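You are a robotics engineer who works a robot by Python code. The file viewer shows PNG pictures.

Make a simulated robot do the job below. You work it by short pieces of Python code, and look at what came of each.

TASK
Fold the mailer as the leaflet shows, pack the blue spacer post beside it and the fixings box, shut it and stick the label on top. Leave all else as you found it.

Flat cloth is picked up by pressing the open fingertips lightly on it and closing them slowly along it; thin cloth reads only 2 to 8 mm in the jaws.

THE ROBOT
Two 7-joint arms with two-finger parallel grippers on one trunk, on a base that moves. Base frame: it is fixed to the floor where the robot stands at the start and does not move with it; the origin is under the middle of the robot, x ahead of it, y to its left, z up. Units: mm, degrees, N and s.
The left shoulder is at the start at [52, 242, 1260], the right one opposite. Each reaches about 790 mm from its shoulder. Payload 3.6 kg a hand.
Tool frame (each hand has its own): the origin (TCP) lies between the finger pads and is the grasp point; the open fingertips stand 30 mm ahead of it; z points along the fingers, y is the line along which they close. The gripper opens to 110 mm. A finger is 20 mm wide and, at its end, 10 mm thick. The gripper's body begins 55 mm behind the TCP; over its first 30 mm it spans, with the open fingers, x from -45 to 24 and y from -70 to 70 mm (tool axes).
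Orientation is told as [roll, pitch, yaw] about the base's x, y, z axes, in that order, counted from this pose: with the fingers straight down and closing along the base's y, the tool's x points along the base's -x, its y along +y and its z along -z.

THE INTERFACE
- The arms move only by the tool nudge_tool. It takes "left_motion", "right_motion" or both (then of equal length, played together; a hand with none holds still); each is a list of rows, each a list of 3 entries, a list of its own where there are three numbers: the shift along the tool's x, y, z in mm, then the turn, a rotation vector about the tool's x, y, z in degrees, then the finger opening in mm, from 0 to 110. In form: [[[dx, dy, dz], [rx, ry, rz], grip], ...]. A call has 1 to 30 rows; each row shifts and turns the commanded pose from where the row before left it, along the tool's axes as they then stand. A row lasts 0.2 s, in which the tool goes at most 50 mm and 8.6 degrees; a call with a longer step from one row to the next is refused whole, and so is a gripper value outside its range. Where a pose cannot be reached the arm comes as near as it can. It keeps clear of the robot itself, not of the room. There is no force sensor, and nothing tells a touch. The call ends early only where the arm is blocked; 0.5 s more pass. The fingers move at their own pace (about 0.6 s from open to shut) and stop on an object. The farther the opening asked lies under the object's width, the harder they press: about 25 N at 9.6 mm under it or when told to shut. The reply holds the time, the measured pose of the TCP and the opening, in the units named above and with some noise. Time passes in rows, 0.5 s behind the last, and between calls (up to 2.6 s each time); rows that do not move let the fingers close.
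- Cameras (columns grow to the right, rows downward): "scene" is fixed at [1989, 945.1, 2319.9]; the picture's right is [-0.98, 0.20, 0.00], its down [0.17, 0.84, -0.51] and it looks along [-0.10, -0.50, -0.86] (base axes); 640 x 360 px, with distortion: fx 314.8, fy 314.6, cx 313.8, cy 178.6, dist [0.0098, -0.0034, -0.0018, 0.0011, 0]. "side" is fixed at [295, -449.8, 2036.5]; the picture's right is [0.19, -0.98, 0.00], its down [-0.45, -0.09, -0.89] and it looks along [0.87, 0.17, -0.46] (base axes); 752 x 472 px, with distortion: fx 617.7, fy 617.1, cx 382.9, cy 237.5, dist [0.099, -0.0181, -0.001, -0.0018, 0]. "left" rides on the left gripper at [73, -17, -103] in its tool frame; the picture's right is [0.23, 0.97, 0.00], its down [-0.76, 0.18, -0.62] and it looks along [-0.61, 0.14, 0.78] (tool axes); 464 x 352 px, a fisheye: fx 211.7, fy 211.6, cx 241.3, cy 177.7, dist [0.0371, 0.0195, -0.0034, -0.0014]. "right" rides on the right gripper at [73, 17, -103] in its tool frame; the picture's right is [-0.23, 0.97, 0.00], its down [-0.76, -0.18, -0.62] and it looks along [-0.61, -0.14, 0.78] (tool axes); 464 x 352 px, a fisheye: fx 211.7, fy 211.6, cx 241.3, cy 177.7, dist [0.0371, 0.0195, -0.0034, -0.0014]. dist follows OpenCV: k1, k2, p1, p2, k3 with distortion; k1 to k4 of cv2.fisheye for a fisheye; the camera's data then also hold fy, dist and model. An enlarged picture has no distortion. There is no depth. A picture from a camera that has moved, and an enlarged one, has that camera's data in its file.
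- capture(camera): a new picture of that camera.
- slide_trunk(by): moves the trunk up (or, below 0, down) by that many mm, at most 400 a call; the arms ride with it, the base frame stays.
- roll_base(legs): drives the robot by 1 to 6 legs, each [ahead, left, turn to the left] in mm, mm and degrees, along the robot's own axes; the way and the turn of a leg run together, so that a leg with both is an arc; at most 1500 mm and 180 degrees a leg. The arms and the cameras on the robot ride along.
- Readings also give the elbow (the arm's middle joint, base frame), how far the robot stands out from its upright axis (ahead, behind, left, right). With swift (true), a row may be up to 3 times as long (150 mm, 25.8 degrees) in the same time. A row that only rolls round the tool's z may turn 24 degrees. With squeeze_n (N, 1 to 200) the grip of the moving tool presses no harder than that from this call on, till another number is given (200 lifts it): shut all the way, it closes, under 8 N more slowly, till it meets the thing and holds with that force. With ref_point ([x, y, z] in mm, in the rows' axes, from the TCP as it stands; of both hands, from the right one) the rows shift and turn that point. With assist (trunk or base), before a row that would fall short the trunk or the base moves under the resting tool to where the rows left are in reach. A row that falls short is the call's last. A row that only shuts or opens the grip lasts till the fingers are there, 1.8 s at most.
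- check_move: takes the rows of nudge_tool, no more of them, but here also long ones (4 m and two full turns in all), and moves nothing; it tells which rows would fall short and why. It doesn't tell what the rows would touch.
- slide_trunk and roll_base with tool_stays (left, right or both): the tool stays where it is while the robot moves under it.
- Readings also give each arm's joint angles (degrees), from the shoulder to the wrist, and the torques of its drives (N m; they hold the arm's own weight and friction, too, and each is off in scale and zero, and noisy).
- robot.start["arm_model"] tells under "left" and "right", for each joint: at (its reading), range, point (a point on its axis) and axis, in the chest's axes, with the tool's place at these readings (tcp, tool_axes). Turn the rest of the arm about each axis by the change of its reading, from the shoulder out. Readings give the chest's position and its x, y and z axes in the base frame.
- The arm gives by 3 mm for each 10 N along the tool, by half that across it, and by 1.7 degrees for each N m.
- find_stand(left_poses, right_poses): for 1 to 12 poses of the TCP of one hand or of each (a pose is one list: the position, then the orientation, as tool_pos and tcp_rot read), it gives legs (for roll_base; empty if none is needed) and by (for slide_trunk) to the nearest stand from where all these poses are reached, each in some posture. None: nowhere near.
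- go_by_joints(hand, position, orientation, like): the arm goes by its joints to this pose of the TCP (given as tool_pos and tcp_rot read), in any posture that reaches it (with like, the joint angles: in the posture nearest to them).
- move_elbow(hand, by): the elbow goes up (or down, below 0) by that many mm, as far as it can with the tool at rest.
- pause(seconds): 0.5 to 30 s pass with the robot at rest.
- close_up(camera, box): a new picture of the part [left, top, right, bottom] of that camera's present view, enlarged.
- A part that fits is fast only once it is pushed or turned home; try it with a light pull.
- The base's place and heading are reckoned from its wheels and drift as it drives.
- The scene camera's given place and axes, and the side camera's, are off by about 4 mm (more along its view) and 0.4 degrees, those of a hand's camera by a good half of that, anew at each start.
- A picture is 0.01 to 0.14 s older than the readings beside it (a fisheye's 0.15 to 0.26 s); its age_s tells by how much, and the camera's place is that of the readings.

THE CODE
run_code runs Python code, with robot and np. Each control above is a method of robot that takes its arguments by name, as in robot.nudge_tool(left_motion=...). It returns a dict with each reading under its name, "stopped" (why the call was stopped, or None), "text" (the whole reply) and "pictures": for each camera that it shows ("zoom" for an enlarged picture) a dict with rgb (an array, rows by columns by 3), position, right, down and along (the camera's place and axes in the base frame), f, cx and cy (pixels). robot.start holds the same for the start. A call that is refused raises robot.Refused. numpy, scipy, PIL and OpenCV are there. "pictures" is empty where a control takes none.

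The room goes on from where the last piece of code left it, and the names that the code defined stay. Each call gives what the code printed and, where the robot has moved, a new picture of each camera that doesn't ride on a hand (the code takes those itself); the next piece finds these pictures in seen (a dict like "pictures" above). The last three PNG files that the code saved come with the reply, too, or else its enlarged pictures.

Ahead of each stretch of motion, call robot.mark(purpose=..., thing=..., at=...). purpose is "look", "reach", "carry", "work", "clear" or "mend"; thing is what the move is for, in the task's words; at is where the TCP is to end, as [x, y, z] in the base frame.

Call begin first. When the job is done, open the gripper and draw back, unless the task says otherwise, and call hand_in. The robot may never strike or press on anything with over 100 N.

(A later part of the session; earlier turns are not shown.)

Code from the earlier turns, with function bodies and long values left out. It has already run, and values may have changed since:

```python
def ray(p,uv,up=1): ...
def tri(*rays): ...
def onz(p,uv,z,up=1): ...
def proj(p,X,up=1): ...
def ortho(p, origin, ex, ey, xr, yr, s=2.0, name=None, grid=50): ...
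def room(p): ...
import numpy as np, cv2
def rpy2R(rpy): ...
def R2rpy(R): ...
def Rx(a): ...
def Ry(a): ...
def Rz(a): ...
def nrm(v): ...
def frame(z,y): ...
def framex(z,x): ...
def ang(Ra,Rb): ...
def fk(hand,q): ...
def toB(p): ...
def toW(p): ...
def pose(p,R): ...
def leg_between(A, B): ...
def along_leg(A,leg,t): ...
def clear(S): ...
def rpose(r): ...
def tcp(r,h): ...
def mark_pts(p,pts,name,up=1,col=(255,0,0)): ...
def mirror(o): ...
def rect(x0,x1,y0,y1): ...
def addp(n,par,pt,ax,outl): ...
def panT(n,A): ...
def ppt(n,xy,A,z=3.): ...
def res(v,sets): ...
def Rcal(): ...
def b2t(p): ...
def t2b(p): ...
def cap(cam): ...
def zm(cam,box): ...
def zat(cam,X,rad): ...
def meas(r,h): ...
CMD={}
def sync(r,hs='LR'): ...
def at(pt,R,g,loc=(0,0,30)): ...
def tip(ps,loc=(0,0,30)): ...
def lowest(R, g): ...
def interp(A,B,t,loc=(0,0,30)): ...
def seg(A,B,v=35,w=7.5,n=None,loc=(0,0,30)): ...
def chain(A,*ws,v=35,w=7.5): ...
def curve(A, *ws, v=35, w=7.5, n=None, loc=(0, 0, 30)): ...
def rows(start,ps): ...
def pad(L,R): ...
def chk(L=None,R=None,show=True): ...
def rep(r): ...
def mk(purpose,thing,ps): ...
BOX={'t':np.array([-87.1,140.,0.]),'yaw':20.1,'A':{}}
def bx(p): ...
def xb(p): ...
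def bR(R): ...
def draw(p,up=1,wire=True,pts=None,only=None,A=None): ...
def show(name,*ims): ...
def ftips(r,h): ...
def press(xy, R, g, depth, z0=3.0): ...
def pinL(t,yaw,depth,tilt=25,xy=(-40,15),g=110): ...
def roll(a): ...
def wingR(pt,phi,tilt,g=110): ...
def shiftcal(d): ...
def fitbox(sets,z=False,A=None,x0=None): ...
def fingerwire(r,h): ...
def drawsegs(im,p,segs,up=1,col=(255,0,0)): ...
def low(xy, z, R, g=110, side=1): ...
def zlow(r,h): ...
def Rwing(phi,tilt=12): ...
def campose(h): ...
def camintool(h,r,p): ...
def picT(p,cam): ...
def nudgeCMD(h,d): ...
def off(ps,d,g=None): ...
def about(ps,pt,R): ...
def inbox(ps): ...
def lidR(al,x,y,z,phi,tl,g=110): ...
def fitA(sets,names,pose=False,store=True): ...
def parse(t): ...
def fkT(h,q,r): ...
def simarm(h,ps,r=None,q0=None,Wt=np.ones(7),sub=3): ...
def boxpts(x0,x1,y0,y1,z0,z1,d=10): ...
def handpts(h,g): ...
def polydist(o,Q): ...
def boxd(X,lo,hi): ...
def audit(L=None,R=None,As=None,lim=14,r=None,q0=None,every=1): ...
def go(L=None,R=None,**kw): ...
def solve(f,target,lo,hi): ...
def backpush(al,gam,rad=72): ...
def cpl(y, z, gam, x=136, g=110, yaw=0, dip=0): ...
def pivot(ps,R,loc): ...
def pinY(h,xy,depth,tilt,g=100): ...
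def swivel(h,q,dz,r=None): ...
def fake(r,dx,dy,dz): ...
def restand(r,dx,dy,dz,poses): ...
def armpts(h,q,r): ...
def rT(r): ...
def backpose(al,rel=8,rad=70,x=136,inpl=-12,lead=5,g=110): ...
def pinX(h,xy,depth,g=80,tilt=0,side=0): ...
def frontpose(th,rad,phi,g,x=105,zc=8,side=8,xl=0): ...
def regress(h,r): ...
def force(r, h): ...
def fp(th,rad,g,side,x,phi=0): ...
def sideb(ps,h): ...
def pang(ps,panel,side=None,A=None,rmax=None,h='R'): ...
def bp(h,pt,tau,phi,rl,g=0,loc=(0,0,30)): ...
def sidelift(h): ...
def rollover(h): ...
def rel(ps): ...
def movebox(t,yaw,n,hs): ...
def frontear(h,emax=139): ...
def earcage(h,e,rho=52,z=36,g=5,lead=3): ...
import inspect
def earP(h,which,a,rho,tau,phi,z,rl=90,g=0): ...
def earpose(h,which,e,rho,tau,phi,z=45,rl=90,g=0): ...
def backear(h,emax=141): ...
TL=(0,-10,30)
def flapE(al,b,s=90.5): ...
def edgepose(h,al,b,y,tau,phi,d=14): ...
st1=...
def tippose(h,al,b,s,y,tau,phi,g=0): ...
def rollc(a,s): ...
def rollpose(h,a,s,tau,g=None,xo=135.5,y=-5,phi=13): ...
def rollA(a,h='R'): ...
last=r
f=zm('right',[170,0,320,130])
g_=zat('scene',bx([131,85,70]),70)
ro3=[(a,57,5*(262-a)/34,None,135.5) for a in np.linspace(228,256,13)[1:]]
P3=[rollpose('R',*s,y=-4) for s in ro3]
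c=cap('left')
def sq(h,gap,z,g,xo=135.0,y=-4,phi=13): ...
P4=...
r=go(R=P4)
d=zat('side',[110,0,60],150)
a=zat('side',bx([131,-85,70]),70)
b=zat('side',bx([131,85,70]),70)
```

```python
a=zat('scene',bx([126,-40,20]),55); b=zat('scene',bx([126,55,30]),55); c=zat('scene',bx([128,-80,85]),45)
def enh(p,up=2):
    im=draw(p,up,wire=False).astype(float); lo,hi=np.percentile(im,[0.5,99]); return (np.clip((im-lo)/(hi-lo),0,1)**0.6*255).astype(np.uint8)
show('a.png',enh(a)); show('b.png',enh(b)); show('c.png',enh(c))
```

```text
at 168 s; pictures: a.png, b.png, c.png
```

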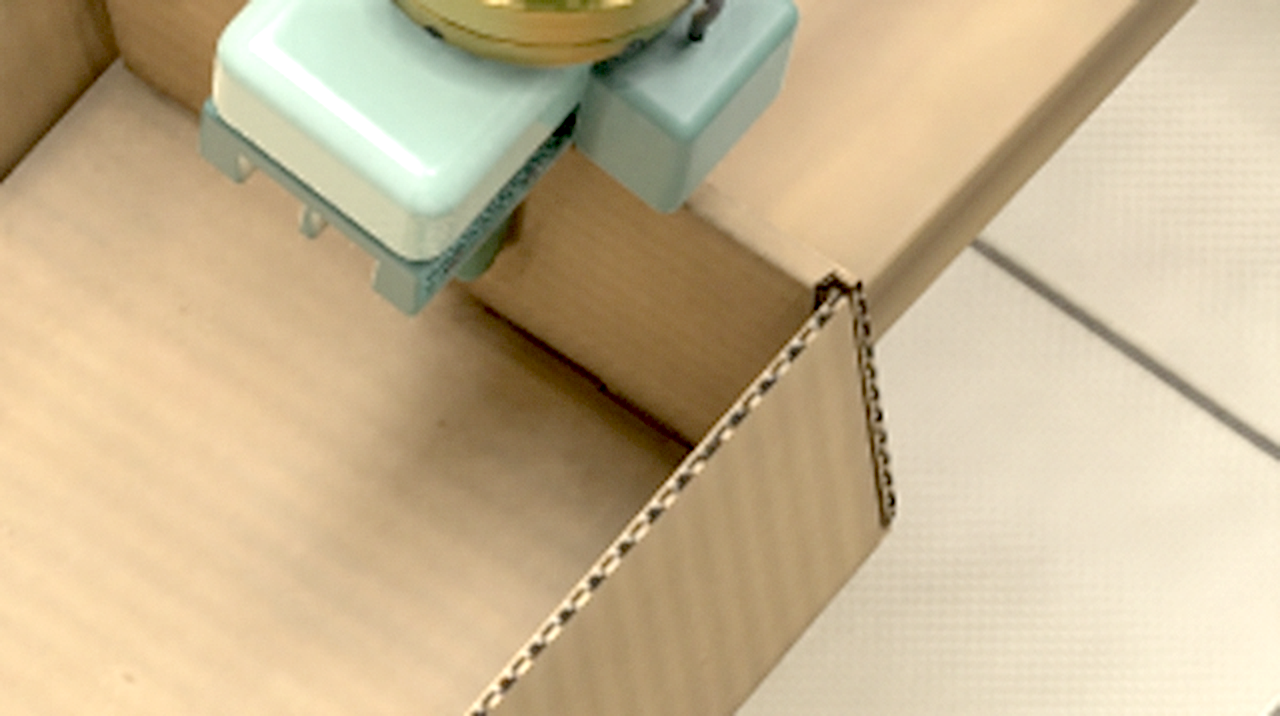

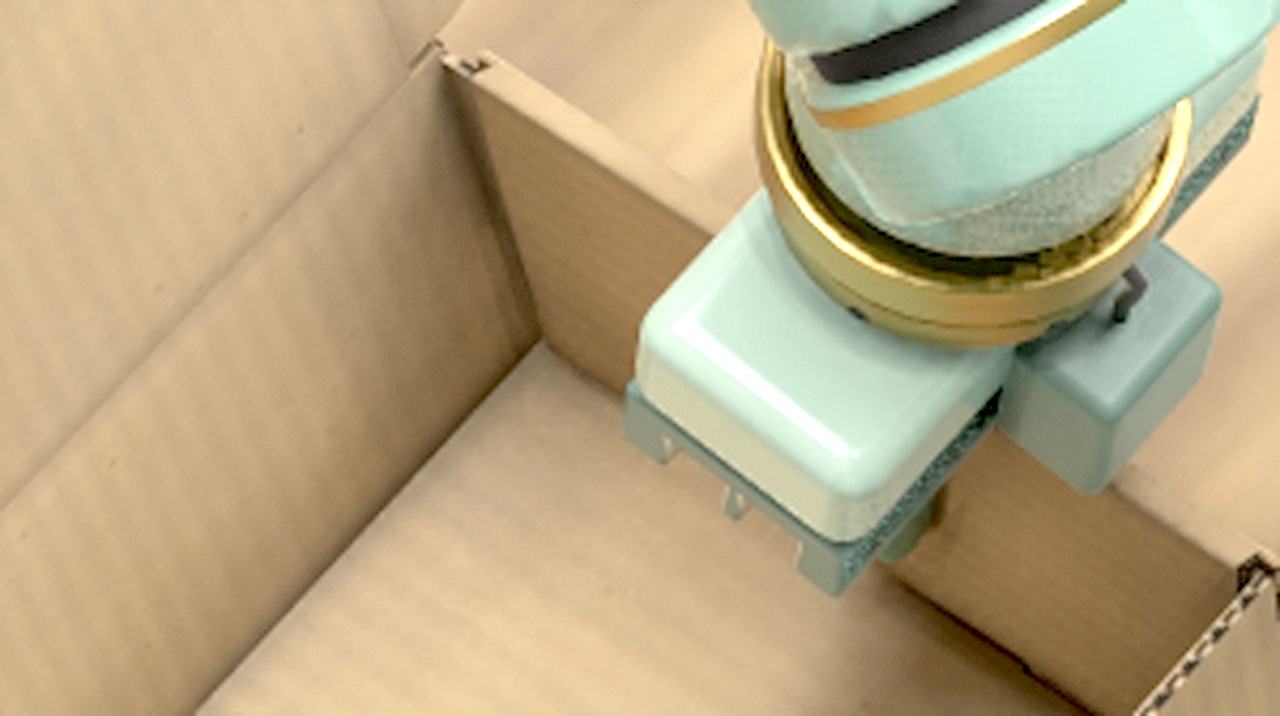

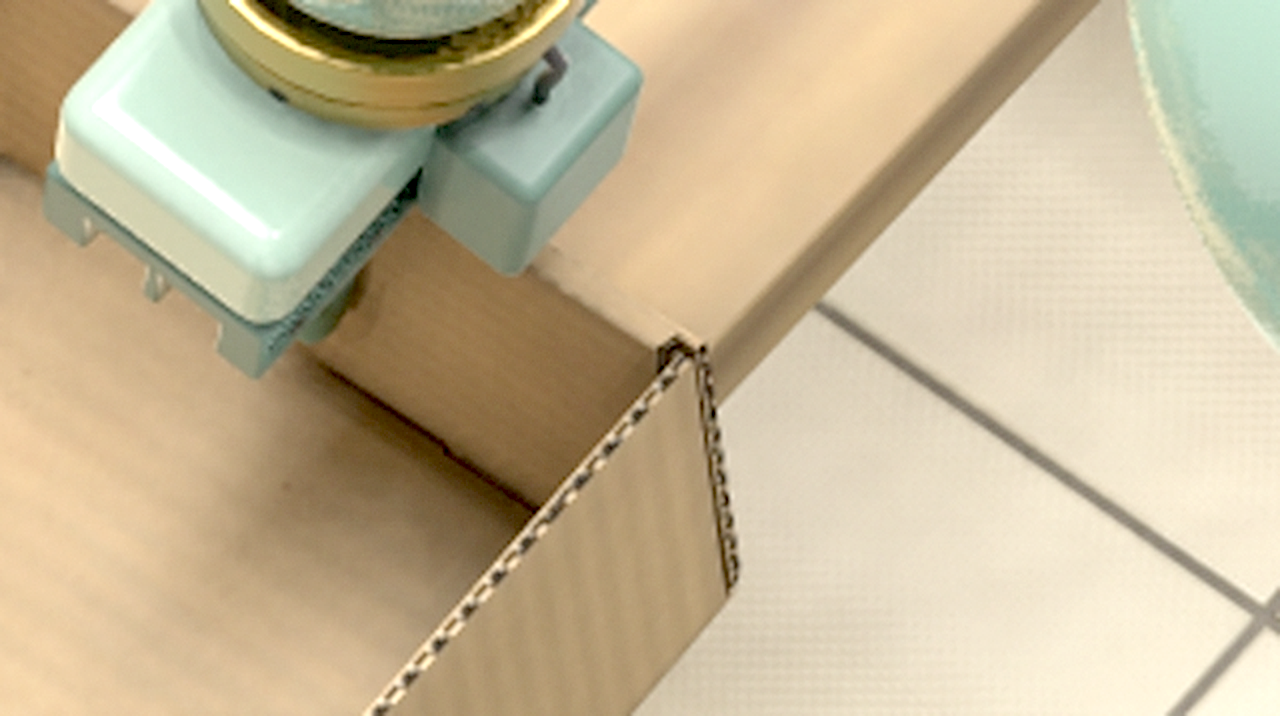

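```python
def planleft(tx,verbose=False):
    sv=(BOX['t'].copy(),BOX['yaw'],dict(BOX['A']),dict(CMD))
    mv=movebox([tx,-5,0],2.1,6,'LR')
    fold=[earcage('L',0,z=38,g=8,lead=0)]+[earcage('L',e,z=38,lead=min(3,e/10)) for e in np.linspace(0,135,21)[1:]]
    CMD['R']=mv['R'][-1]; qR=simarm('R',mv['R'],last)[-1][0]; qL=simarm('L',mv['L'],last)[-1][0]; CMD['L']=mv['L'][-1]
    q=audit(L=fold,As=[{'earFL':e} for e in np.linspace(0,135,21)],q0={'L':qL,'R':qR},every=2)
    BOX['A']['earFL']=90; CMD['L']=fold[-1]
    BE=backear('L',135)
    rel1=[earcage('L',e,z=z,g=g,lead=l) for e,z,g,l in[(128,42,8,2.5),(121,50,12,2),(114,60,14,1),(107,72,16,0),(100,86,16,0),(93,100,14,0)]]
    W1=bp('L',[190,-10,105],15,8,40,0); W2=bp('L',[238,55,60],42,10,82,0); W3=bp('L',[232,108,30],52,9,90,0)
    path=rel1+curve(rel1[-1],W1,W2,W3,BE[0],v=32,w=8.0)
    q=audit(L=path,As=[{'earFL':e} for e in (128,121,114,107,100,93,90)],q0=q,every=2); CMD['L']=path[-1]
    push=curve(BE[0],*BE[1:],v=12,w=6); As2=[{'earBL':max(0,pang(p,'earBL',h='L'))} for p in push]
    q=audit(L=push,As=As2,q0=q,every=2); CMD['L']=push[-1]; BOX['A']['earBL']=90
    relB=[earpose('L','B',e,rho,tau,phi,z=z) for e,rho,tau,phi,z in[(118,56,21,14,32),(100,55,25,14,32),(84,55,28,13,34)]]
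    Wa=bp('L',[240,-5,58],31,10,135,0,(0,-10,30)); Wb=bp('L',[326,-68,34],36,6,180,0,(0,-10,30))
    p2=curve(CMD['L'],*relB,Wa,Wb,v=28,w=8)+[bp('L',[322,-72,-6],36,6,180,0,TL)]+[edgepose('L',*s) for s in st1]
    S=simarm('L',p2,last,q['L']); print('min elbow x',min(s[1][0] for s in S).round(),'min wrist x',min(s[2][0] for s in S).round())
    q=audit(L=p2,q0=q,every=2)
    BOX['t'],BOX['yaw'],BOX['A']=sv[:3]; CMD.update(sv[3])
planleft(105)
```

```text
21 rows; near: L fing-earFL 0@8, R fing-earBR 1@0, R fing-earFR 0@0, R fing-sideR 0@0, R fing-topR 0@0, R fing-inR 0@0
  L q end [95, 11, -123, 97, -115, 67, -155] margin [75, 34, 24, 30, 25, 78, 17] min|j6| 67 maxdq 7 err 0.0 0.0 elb [-227.  -92.  418.]
22 rows; near: L fing-earBL 7@21, L fing-earFL 2@0, R fing-earBR 1@0, R fing-earFR 0@0, R fing-sideR 0@0, R fing-topR 0@0, R fing-inR 0@0
  L q end [63, 31, -82, 51, -62, 59, -121] margin [70, 35, 25, 30, 40, 88, 23] min|j6| 45 maxdq 16 err 0.0 0.0 elb [-329. -165.  290.]
15 rows; near: L fing-earBL 0@4, L fing-earFL 11@12, L fing-sideL 13@2, L body-lid 11@14, L body-earFL 12@14, L body-wingL 7@14, R fing-earBR 1@0, R fing-earFR 0@0, R fing-sideR 0@0, R fing-topR 0@0, R fing-inR 0@0
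  L q end [84, 26, -112, 95, -133, 51, -21] margin [86, 49, 35, 47, 31, 107, 53] min|j6| 30 maxdq 12 err 0.0 0.0 elb [-305. -119.  370.]
min elbow x -483.0 min wrist x -355.0
22 rows; near: L fing-earBL 0@0, L fing-earFL 13@0, L fing-inL 0@16, L body-wingL 11@0, L arm-wall 9@20, R fing-earBR 1@0, R fing-earFR 0@0, R fing-sideR 0@0, R fing-topR 0@0, R fing-inR 0@0
  L q end [72, 72, -101, 111, -80, 37, 6] margin [88, 56, 36, 33, 36, 120, 137] min|j6| 31 maxdq 11 err 0.0 0.0 elb [-480. -289.  386.]
at 168 s; pictures: none, as the robot has not moved
```

```python
BOX['t']=np.array([9.5,-5.,0])
fold=[earcage('L',0,z=40,g=8,lead=0)]+[earcage('L',e,z=40,lead=min(3,e/10)) for e in np.linspace(0,135,21)[1:]]
print(np.round([ang(a[1],b[1]) for a,b in zip([CMD['L']]+fold,fold)],1))
audit(L=fold,As=[{'earFL':e} for e in np.linspace(0,135,21)],every=2)
mk('work','front left ear of the mailer',fold[-1])
r=go(L=fold); BOX['A']['earFL']=133
print(force(r,'L'),force(r,'R'))
a=zat('scene',[-60,-20,50],200); c=cap('left'); b=cap('right'); d=zat('side',[-60,-20,50],200)
show('a.png',draw(a),draw(d)); show('b.png',draw(c,2),draw(b,2))
```

```text
[0.  7.4 7.4 7.4 7.4 7.  6.8 6.8 6.7 6.8 6.8 6.8 6.7 6.7 6.8 6.8 6.8 6.8 6.7 6.8 6.7]
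21 rows; near: L fing-earFL 0@8, R fing-earBR 1@0, R fing-earFR 0@0, R fing-sideR 0@0, R fing-topR 0@0, R fing-inR 0@0
  L q end [98, 27, -127, 107, -118, 64, -160] margin [72, 50, 20, 25, 26, 83, 12] min|j6| 64 maxdq 7 err 0.0 0.0 elb [-311. -112.  431.]
L tip [-82.  -56.8  44. ] err [0.9 2.  2.5] rot [-0.1  0.1  0.1] w 5.1 elb [-309. -112.  432.] q [98, 27, -126, 107, -118, 65, -160]
R tip [140.3  -2.5  38.2] err [0.7 2.  0.3] rot [-0.4 -0.1  0.1] w 8.5 elb [ 359. -102.  438.] q [99, 16, -130, 100, -128, 58, 77]
[0.1 0.3 1.3] [-1.   1.8 -1.4]
at 173 s; pictures: scene, side, a.png, b.png
```

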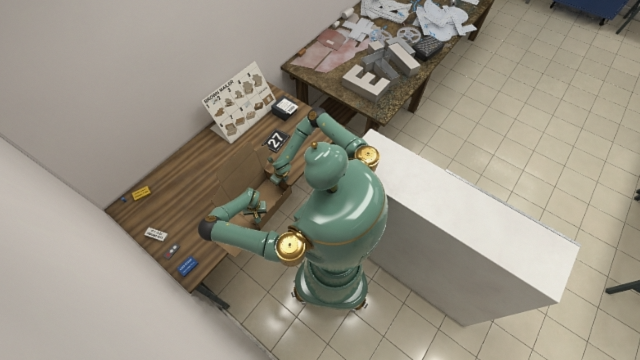

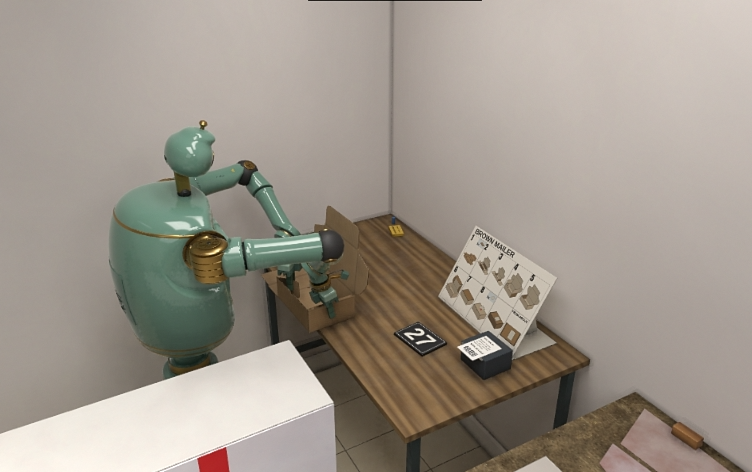

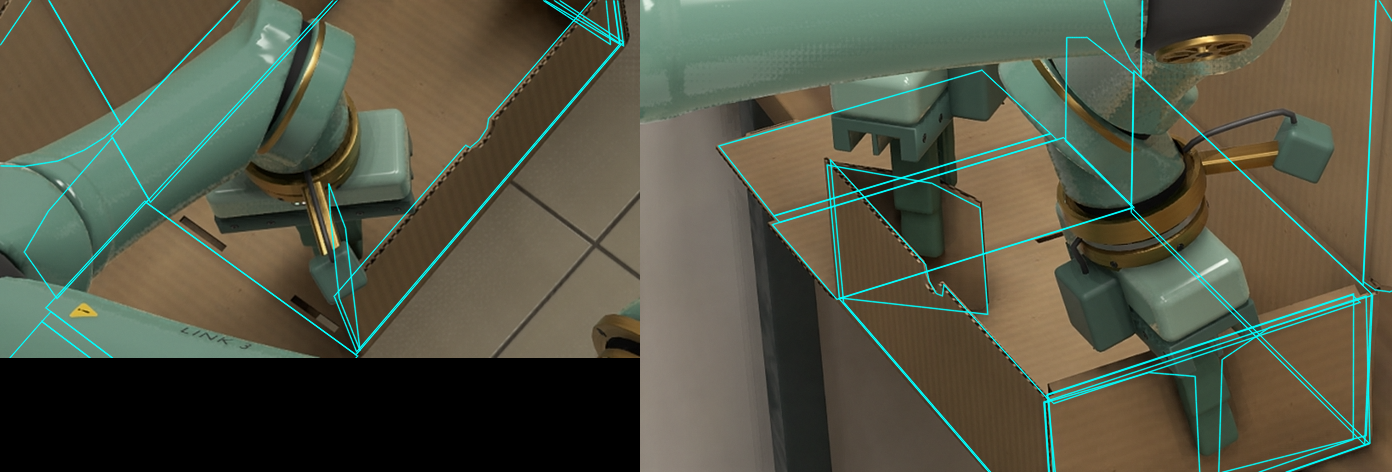

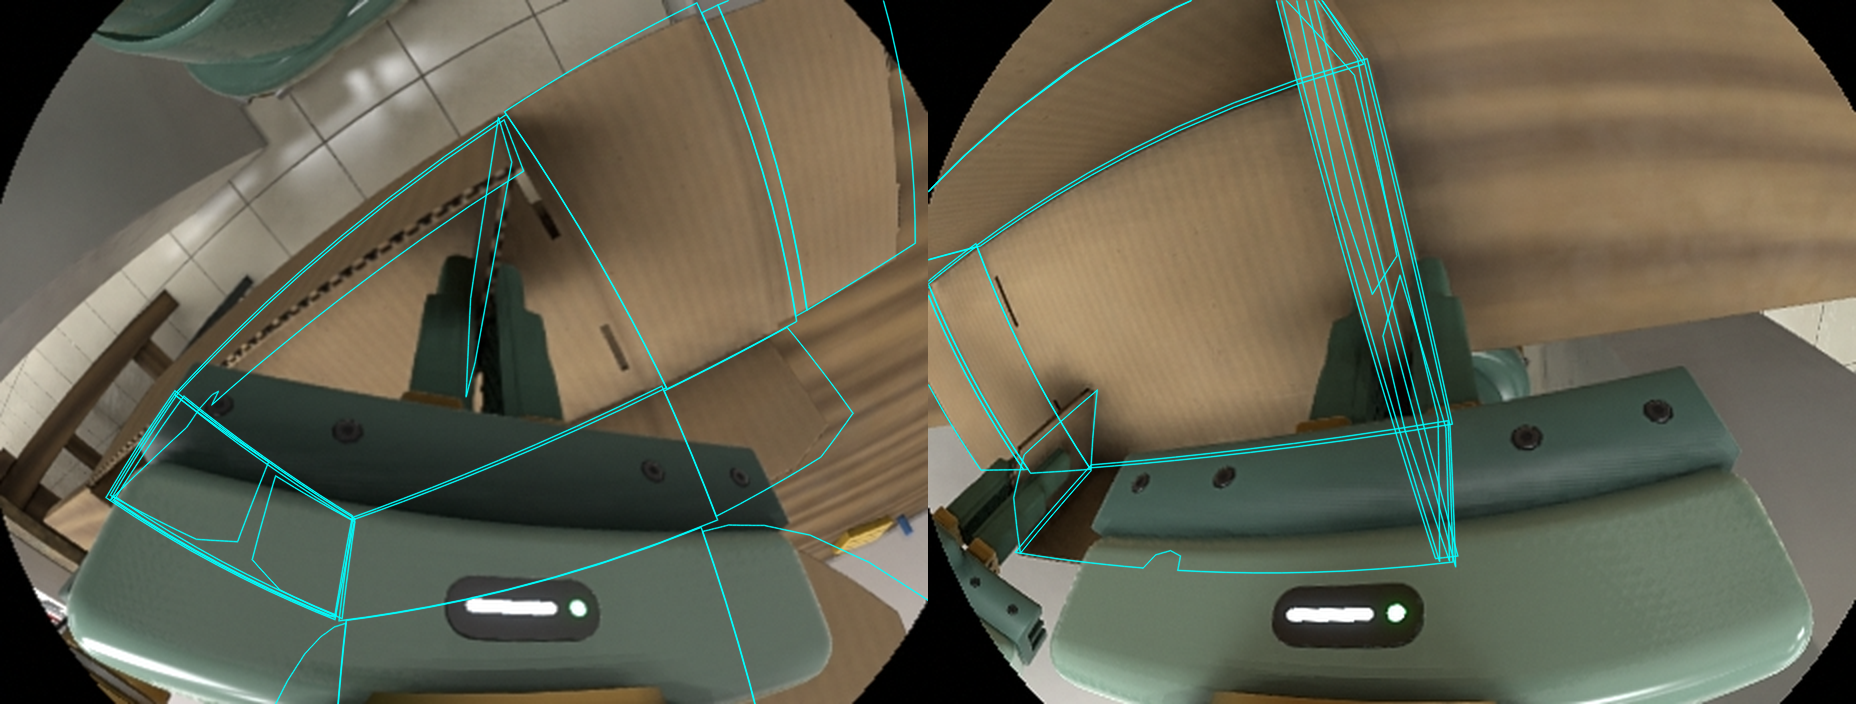

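```python
e=zm('left',[220,0,464,290]); slots=[bx([127.7*s,y,3]) for s in(1,-1) for y in(-64,-28,28,64)]
ps_=zat('scene',bx([-150,0,30]),200)
show('a.png',draw(e,2,pts=slots,only=['sideL','inL','earBL'])); show('b.png',draw(ps_,2,pts=slots,only=['sideL','inL','earBL']))
```

```text
at 173 s; pictures: a.png, b.png
```

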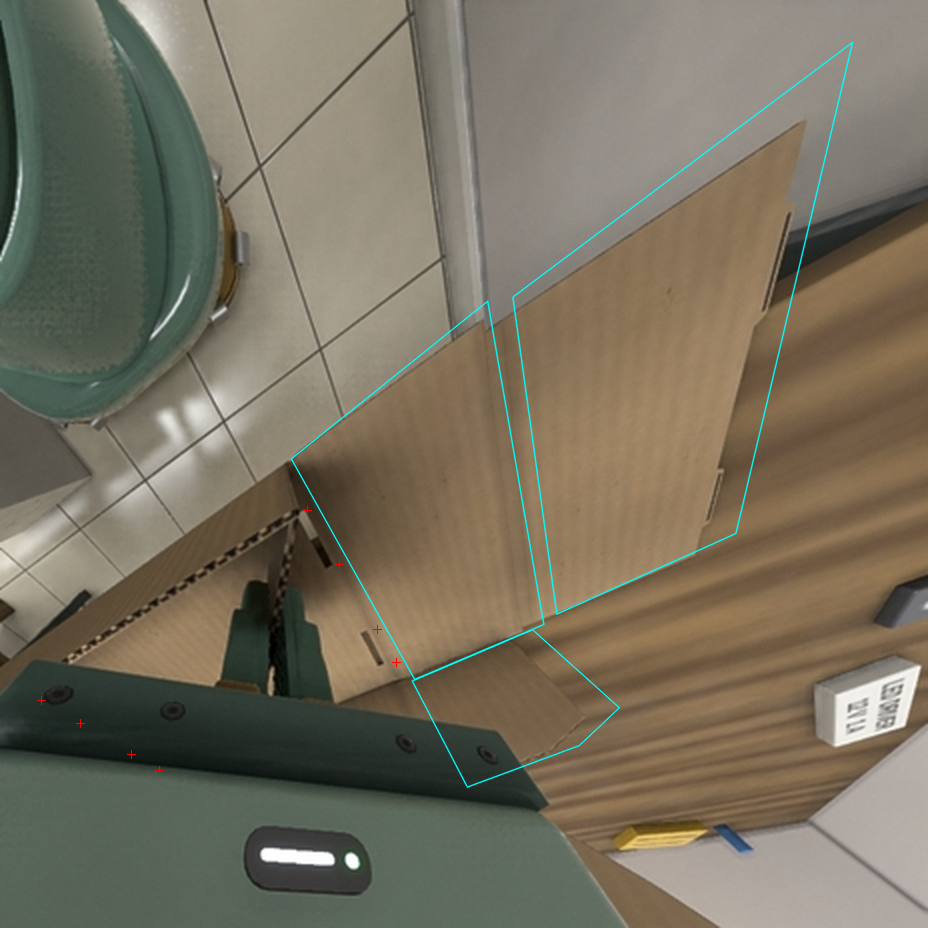

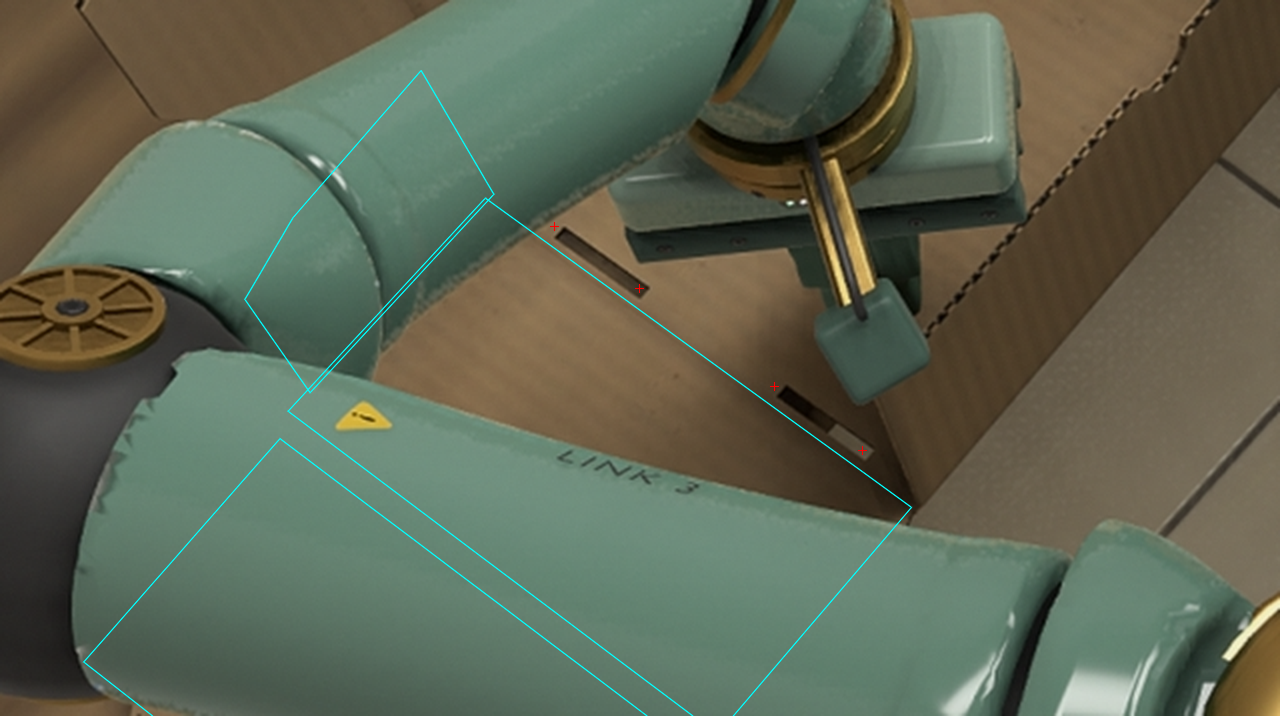

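```python
obL=[('base',(-127.7,64),(381,664)),('base',(-127.7,28),(363,631)),('base',(-127.7,-28),(328,566)),
('sideL',(-221.5,-88.3),(473,324)),('inL',(-316,81.5),(697,553)),('inL',(-316,-81.5),(805,121)),('earBL',(-213.5,157),(584,716)),('earBL',(-213.5,91),(512,643))]
fitbox([(e,2,obL)],z=True); fitbox([(e,2,obL)])
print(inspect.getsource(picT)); print(e['position'],meas(last,'L'))
c=cap('left'); P,R_=meas(last,'L'); print(R_.T@(c['position']-P), R_.T@c['along'],R_.T@e['along'])
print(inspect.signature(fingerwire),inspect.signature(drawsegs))
```

```text
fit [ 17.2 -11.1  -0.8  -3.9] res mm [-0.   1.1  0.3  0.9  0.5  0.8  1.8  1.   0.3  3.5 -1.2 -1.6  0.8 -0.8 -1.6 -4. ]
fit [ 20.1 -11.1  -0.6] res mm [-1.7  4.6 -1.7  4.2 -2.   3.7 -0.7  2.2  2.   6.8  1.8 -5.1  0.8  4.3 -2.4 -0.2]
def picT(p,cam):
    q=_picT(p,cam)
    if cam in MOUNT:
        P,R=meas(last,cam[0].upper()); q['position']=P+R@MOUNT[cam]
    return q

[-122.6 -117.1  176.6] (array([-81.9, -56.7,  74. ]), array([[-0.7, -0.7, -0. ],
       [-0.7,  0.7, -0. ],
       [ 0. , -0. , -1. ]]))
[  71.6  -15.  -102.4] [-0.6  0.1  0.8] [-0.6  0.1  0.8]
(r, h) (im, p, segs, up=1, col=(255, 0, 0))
at 173 s; pictures: none, as the robot has not moved
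```

```python
def onplane(p,uv,z=0,up=2):
    o,d=ray(p,np.array(uv,float)/up); return o+d*(z-o[2])/d[2]
for uv in[(792,257),(860,230),(926,204)]: print(onplane(e,uv).round(1))
for uv in[(805,121),(697,553),(473,324),(328,566),(363,631),(381,664)]: print(onplane(e,uv,3).round(1))
im=draw(c,2,wire=False,pts=[[x,-52,0] for x in range(-540,-250,30)]); drawsegs(im,c,fingerwire(last,'L'),2)
full=zm('scene',[170,150,330,290])
show('a.png',im); show('b.png',draw(full,2,only=['sideL','inL','earBL','base'],pts=[[x,-52,0] for x in range(-540,500,60)]))
sd=zat('side',bx([-200,0,0]),220); show('c.png',draw(sd,2,only=['sideL','inL','earBL','base'],pts=[[x,-52,0] for x in range(-540,500,60)]))
```

```text
[-305.6  -52.3    0. ]
[-323.7  -47.8    0. ]
[-340.1  -43.6    0. ]
[-296.7  -88.     3. ]
[-293.7   68.4    3. ]
[-203.   -97.6    3. ]
[-111.2  -39.6    3. ]
[-110.7   15.2    3. ]
[-110.5   50.3    3. ]
at 173 s; pictures: a.png, b.png, c.png
```

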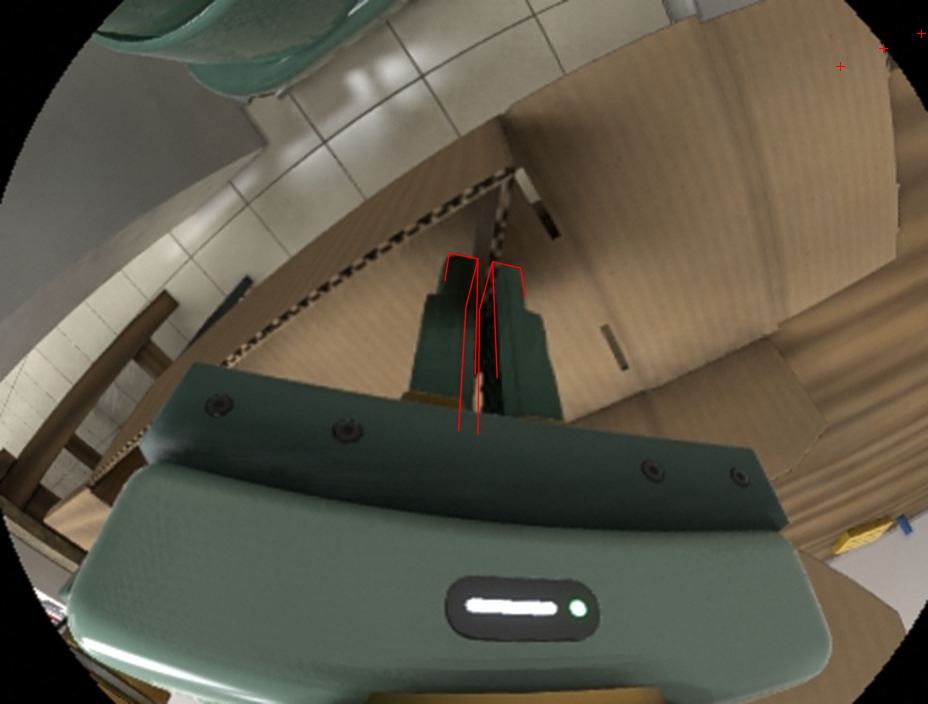

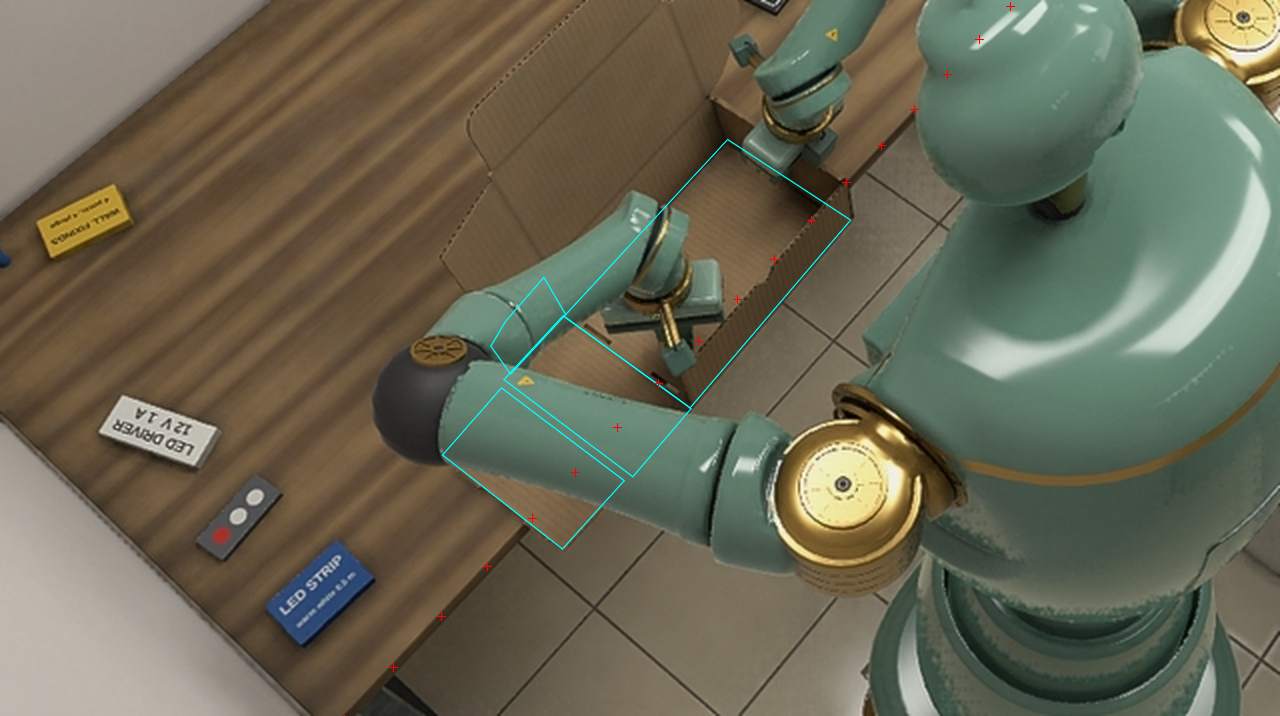

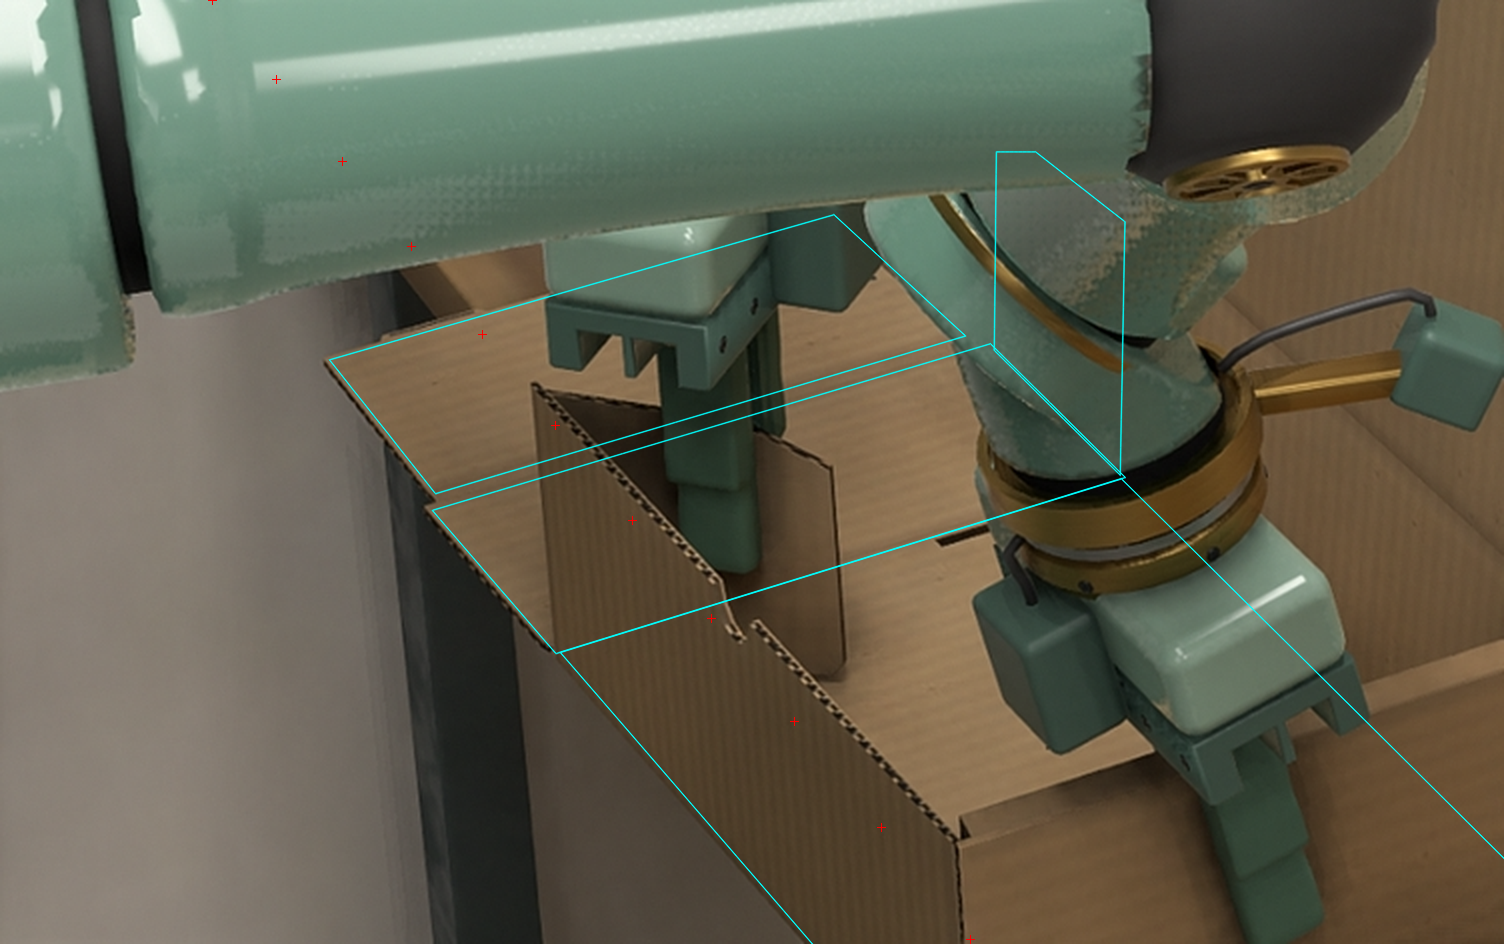

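```python
BOX['A']['earFL']=90; BOX['A']['back']=86.5
def backear(h,emax=135):
    return [earpose(h,'B',e,rho,tau,phi,z=z) for e,rho,tau,phi,z in[(-7,64,52,9,28),(18,63,51,10,26),(42,60,46,12,26),(66,58,39,14,28),(90,57,31,16,31),(115,57,24,17,35),(emax,57,19,18,40)]]
BE=backear('L')
rel1=[earcage('L',e,z=z,g=g,lead=l) for e,z,g,l in[(128,44,8,2.5),(121,51,12,2),(114,61,14,1),(107,73,16,0),(100,87,16,0),(93,101,14,0)]]
W1=bp('L',[190,-10,105],15,8,40,0); W2=bp('L',[238,55,60],42,10,82,0); W3=bp('L',[234,108,30],52,9,90,0)
tr=curve(rel1[-1],W1,W2,W3,v=32,w=7.8); trr=[rel(p) for p in tr]
t0=BOX['t'].copy(); rR=rel(CMD['R']); pl=list(rel1); pr_=[CMD['R']]*6
for i,p in enumerate(trr):
    s=min(1,(i+1)/(len(trr)-1)); s=s*s*(3-2*s); BOX['t']=t0+np.array([135-t0[0],0,0])*s
    pl.append(inbox(p)); pr_.append(inbox(rR))
print(len(pl),np.round([ang(a[1],b[1]) for a,b in zip([CMD['L']]+pl,pl)],1)); print([tip(p).round().tolist() for p in pl])
for h,p in(('L',pl),('R',pr_)):
    S=simarm(h,p,last); print(h,[s[0].round().astype(int).tolist() for s in S[::5]],S[-1][1].round(),max(s[3] for s in S))
c=chk(L=pl,R=pr_)
```

```text
21 [7.5 7.5 8.  8.  7.  7.  7.3 7.3 7.3 7.3 7.3 7.3 7.1 7.3 7.3 7.3 7.3 7.3 7.1 6.2 6.2]
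[[-88.0, -55.0, 46.0], [-93.0, -51.0, 52.0], [-99.0, -48.0, 62.0], [-105.0, -46.0, 74.0], [-111.0, -45.0, 88.0], [-117.0, -45.0, 102.0], [-127.0, -43.0, 104.0], [-132.0, -41.0, 104.0], [-135.0, -37.0, 105.0], [-135.0, -33.0, 105.0], [-133.0, -28.0, 105.0], [-129.0, -23.0, 105.0], [-125.0, -17.0, 104.0], [-121.0, -11.0, 100.0], [-119.0, -3.0, 94.0], [-116.0, 6.0, 87.0], [-113.0, 17.0, 78.0], [-110.0, 29.0, 69.0], [-107.0, 43.0, 59.0], [-105.0, 66.0, 46.0], [-103.0, 94.0, 30.0]]
L [[97, 28, -126, 107, -119, 66, -154], [102, 37, -120, 112, -117, 75, -126], [95, 50, -112, 115, -120, 65, -98], [81, 53, -100, 103, -100, 49, -87], [62, 37, -81, 58, -62, 58, -120]] [-354. -179.  294.] 2.465305203331333e-11
R [[99, 16, -131, 101, -128, 59, 78], [99, 16, -131, 101, -128, 59, 78], [100, 22, -133, 104, -130, 56, 77], [103, 31, -137, 107, -131, 52, 73], [104, 35, -138, 107, -130, 51, 71]] [ 455. -141.  455.] 5.625865417419381e-13
check(21 rows): every row is in reach
at 173 s; pictures: scene, side
```

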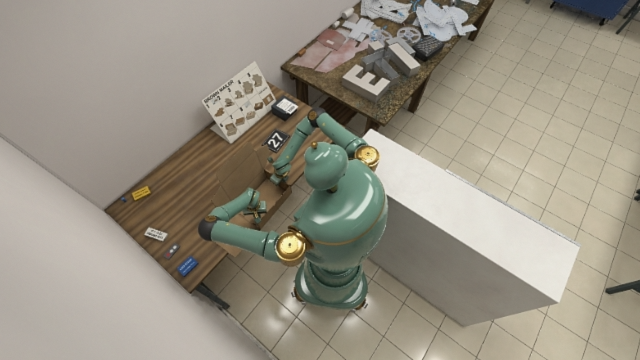

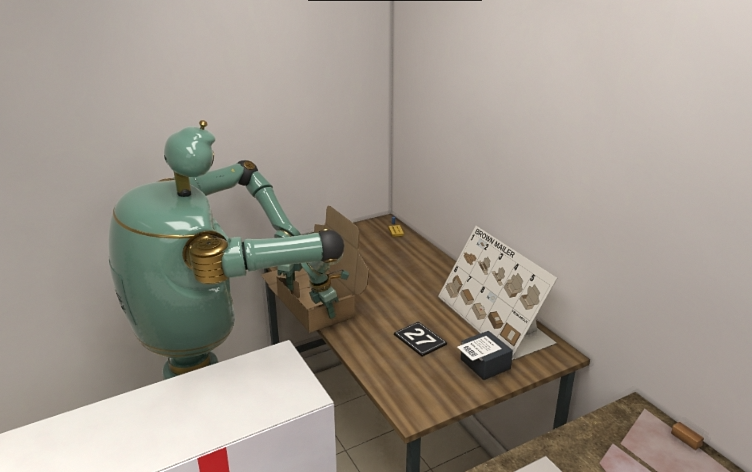

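```python
BE=backear('L')
mk('reach','back left ear of the mailer',BE[0])
r=go(L=pl,R=pr_)
print(force(r,'L'),force(r,'R'))
a=zat('scene',bx([-60,0,50]),260); c=cap('left'); b=cap('right'); d=zat('side',bx([-60,0,50]),260)
slots=[bx([127.7*s,y,3]) for s in(-1,) for y in(-64,-28,28,64)]
show('a.png',draw(a),draw(d)); show('b.png',draw(c,2,pts=slots),draw(b,2,pts=slots))
```

```text
L tip [-103.7   91.4   33.5] err [-0.9 -2.9  3.6] rot [-0.1  0.  -0.1] w 0.0 elb [-361. -181.  294.] q [62, 38, -81, 60, -63, 58, -118]
R tip [264.5  -5.3  37.6] err [-0.7 -0.8 -0.3] rot [-0.4 -0.1 -0.2] w 8.5 elb [ 474. -152.  428.] q [97, 40, -128, 108, -134, 59, 63]
[-1.4 -1.1  0.8] [-0.2  1.7  0.4]
at 178 s; pictures: scene, side, a.png, b.png
```

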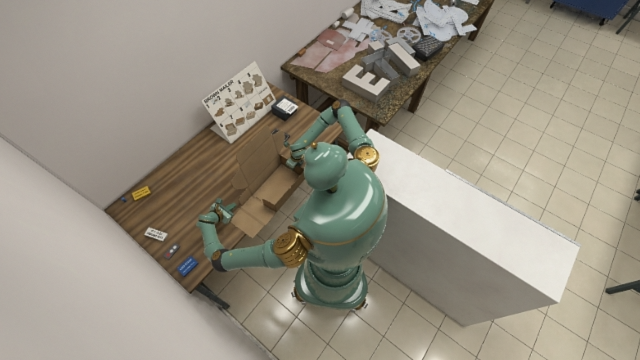

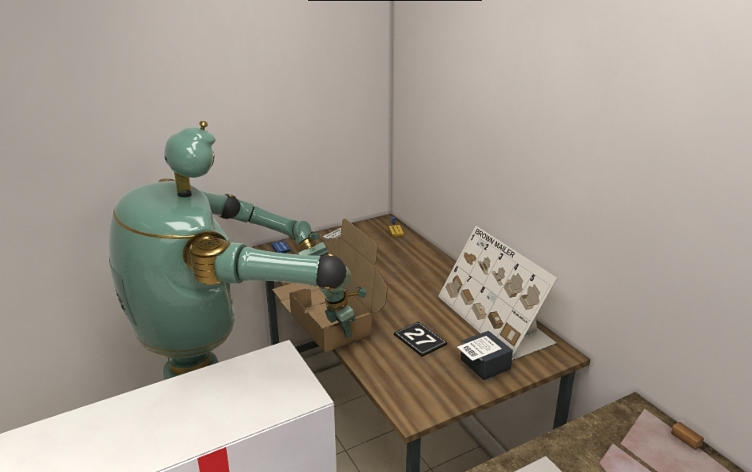

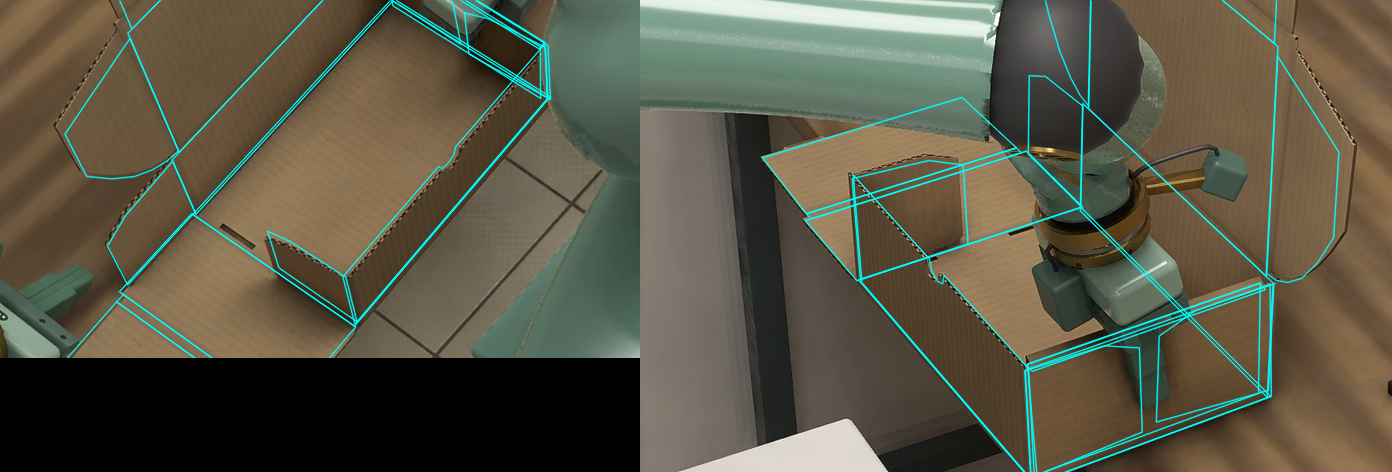

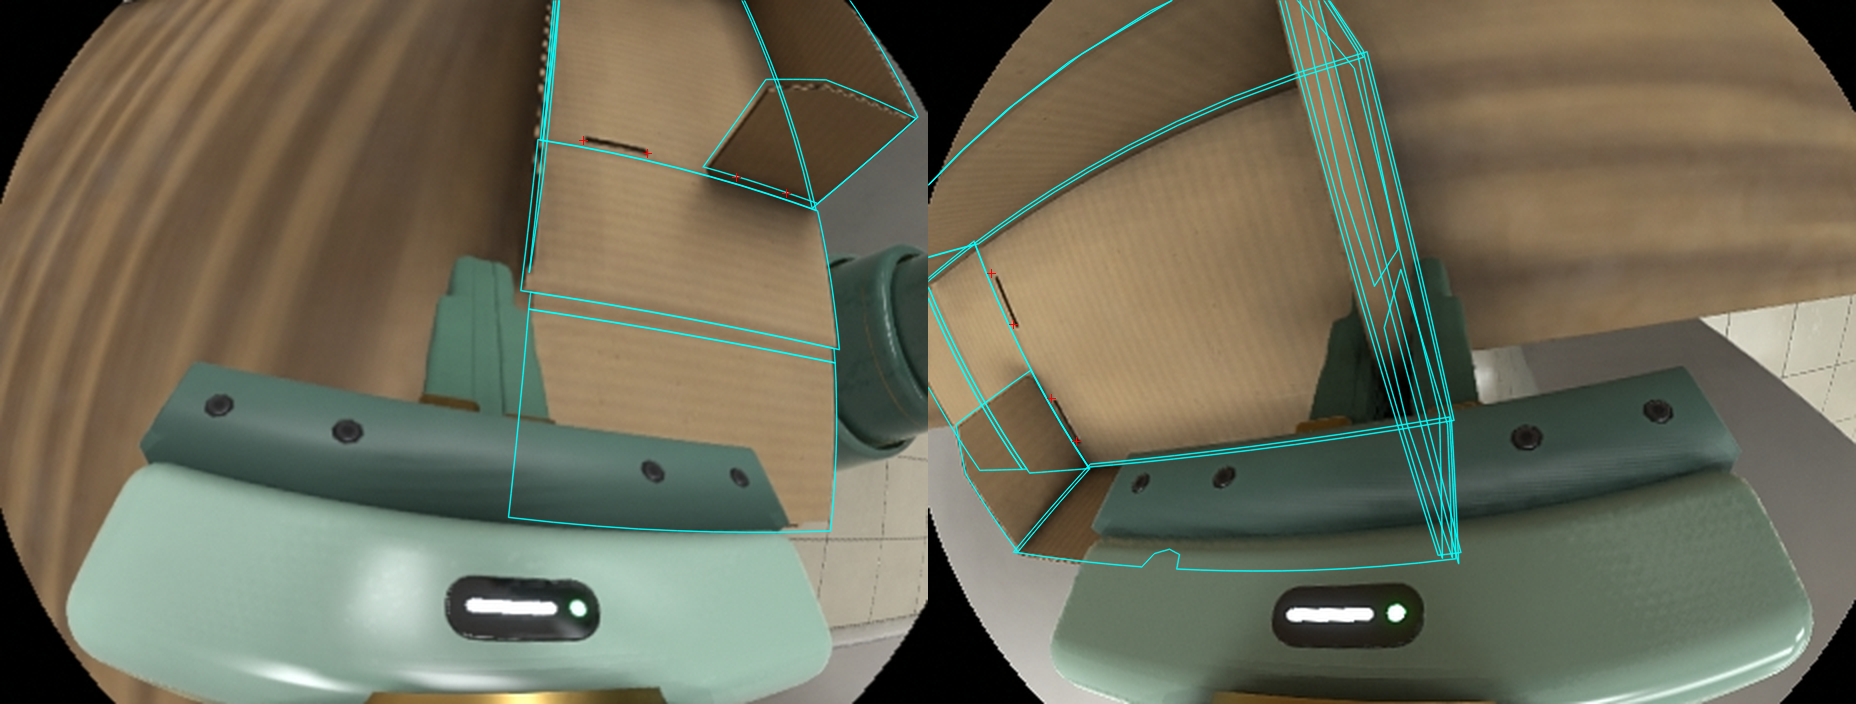

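```python
BOX['A'].update(earFL=87,back=86,lid=-1.5); BOX['t']=np.array([135.,-5.5,0])
BE=backear('L',137); print([xb(tip(p)).round().tolist() for p in BE])
W3b=bp('L',[229,117,27],52,9,90,0)
ap=curve(CMD['L'],W3b,BE[0],v=18,w=8)
push=curve(BE[0],*BE[1:],v=12,w=6)
As2=[{'earBL':0}]*len(ap)+[{'earBL':max(0,pang(p,'earBL',h='L'))} for p in push]; print([round(a['earBL']) for a in As2])
audit(L=ap+push,As=As2,lim=18)
audit(L=ap+push,As=[dict(a,back=90,lid=0) for a in As2],lim=18)
```

```text
[[-185.0, 124.0, 27.0], [-194.0, 88.0, 28.0], [-184.0, 61.0, 29.0], [-166.0, 43.0, 33.0], [-141.0, 33.0, 36.0], [-119.0, 34.0, 40.0], [-100.0, 42.0, 45.0]]
[0, 0, 0, 0, 1, 9, 17, 25, 34, 44, 55, 64, 73, 83, 92, 104, 115, 126, 137]
19 rows; near: L fing-table 18@0, L fing-earBL 0@4, L fing-earFL 11@16, L fing-sideL 15@6, L body-lid 17@18, L body-earFL 13@18, L body-wingL 13@18, L cam-wingL 18@3, R fing-earBR 1@0, R fing-earFR 0@0, R fing-sideR 1@0, R fing-topR 0@0, R fing-inR 0@0
  L q end [82, 23, -108, 95, -140, 55, -17] margin [88, 46, 39, 46, 24, 105, 52] min|j6| 27 maxdq 14 err 0.0 0.0 elb [-288. -115.  359.]
19 rows; near: L fing-table 18@0, L fing-earBL 0@14, L fing-earFL 11@16, L fing-sideL 15@6, L body-lid 6@18, L body-earFL 13@18, L body-wingL 2@18, L cam-wingL 16@8, R fing-earBR 0@0, R fing-earFR 0@0, R fing-sideR 1@0, R fing-topR 0@0, R fing-inR 0@0, R cam-wingR 18@0
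  L q end [82, 23, -108, 95, -140, 55, -17] margin [88, 46, 39, 46, 24, 105, 52] min|j6| 27 maxdq 14 err 0.0 0.0 elb [-288. -115.  359.]
at 178 s; pictures: none, as the robot has not moved
```

```python
mk('work','back left ear of the mailer',push[-1])
r=go(L=ap+push); BOX['A'].update(As2[-1])
print(force(r,'L'),force(r,'R'))
a=zat('scene',bx([-100,0,50]),180); c=cap('left'); b=cap('right'); d=zat('side',bx([-60,0,50]),220)
show('a.png',draw(a),draw(d)); show('b.png',draw(c,2,pts=slots),draw(b,2,pts=slots))
```

```text
L tip [33.5 33.5 46.3] err [0.  0.7 1.6] rot [-0.2  0.1  0.3] w 0.0 elb [-285. -108.  372.] q [86, 22, -113, 95, -137, 52, -14]
R tip [265.8  -4.6  37.7] err [ 0.6 -0.2 -0.2] rot [-0.3 -0.  -0.6] w 8.5 elb [ 476. -154.  426.] q [97, 40, -128, 108, -134, 59, 63]
[-0.2 -0.3  1.5] [-3.4  2.3 -3.7]
at 182 s; pictures: scene, side, a.png, b.png
```

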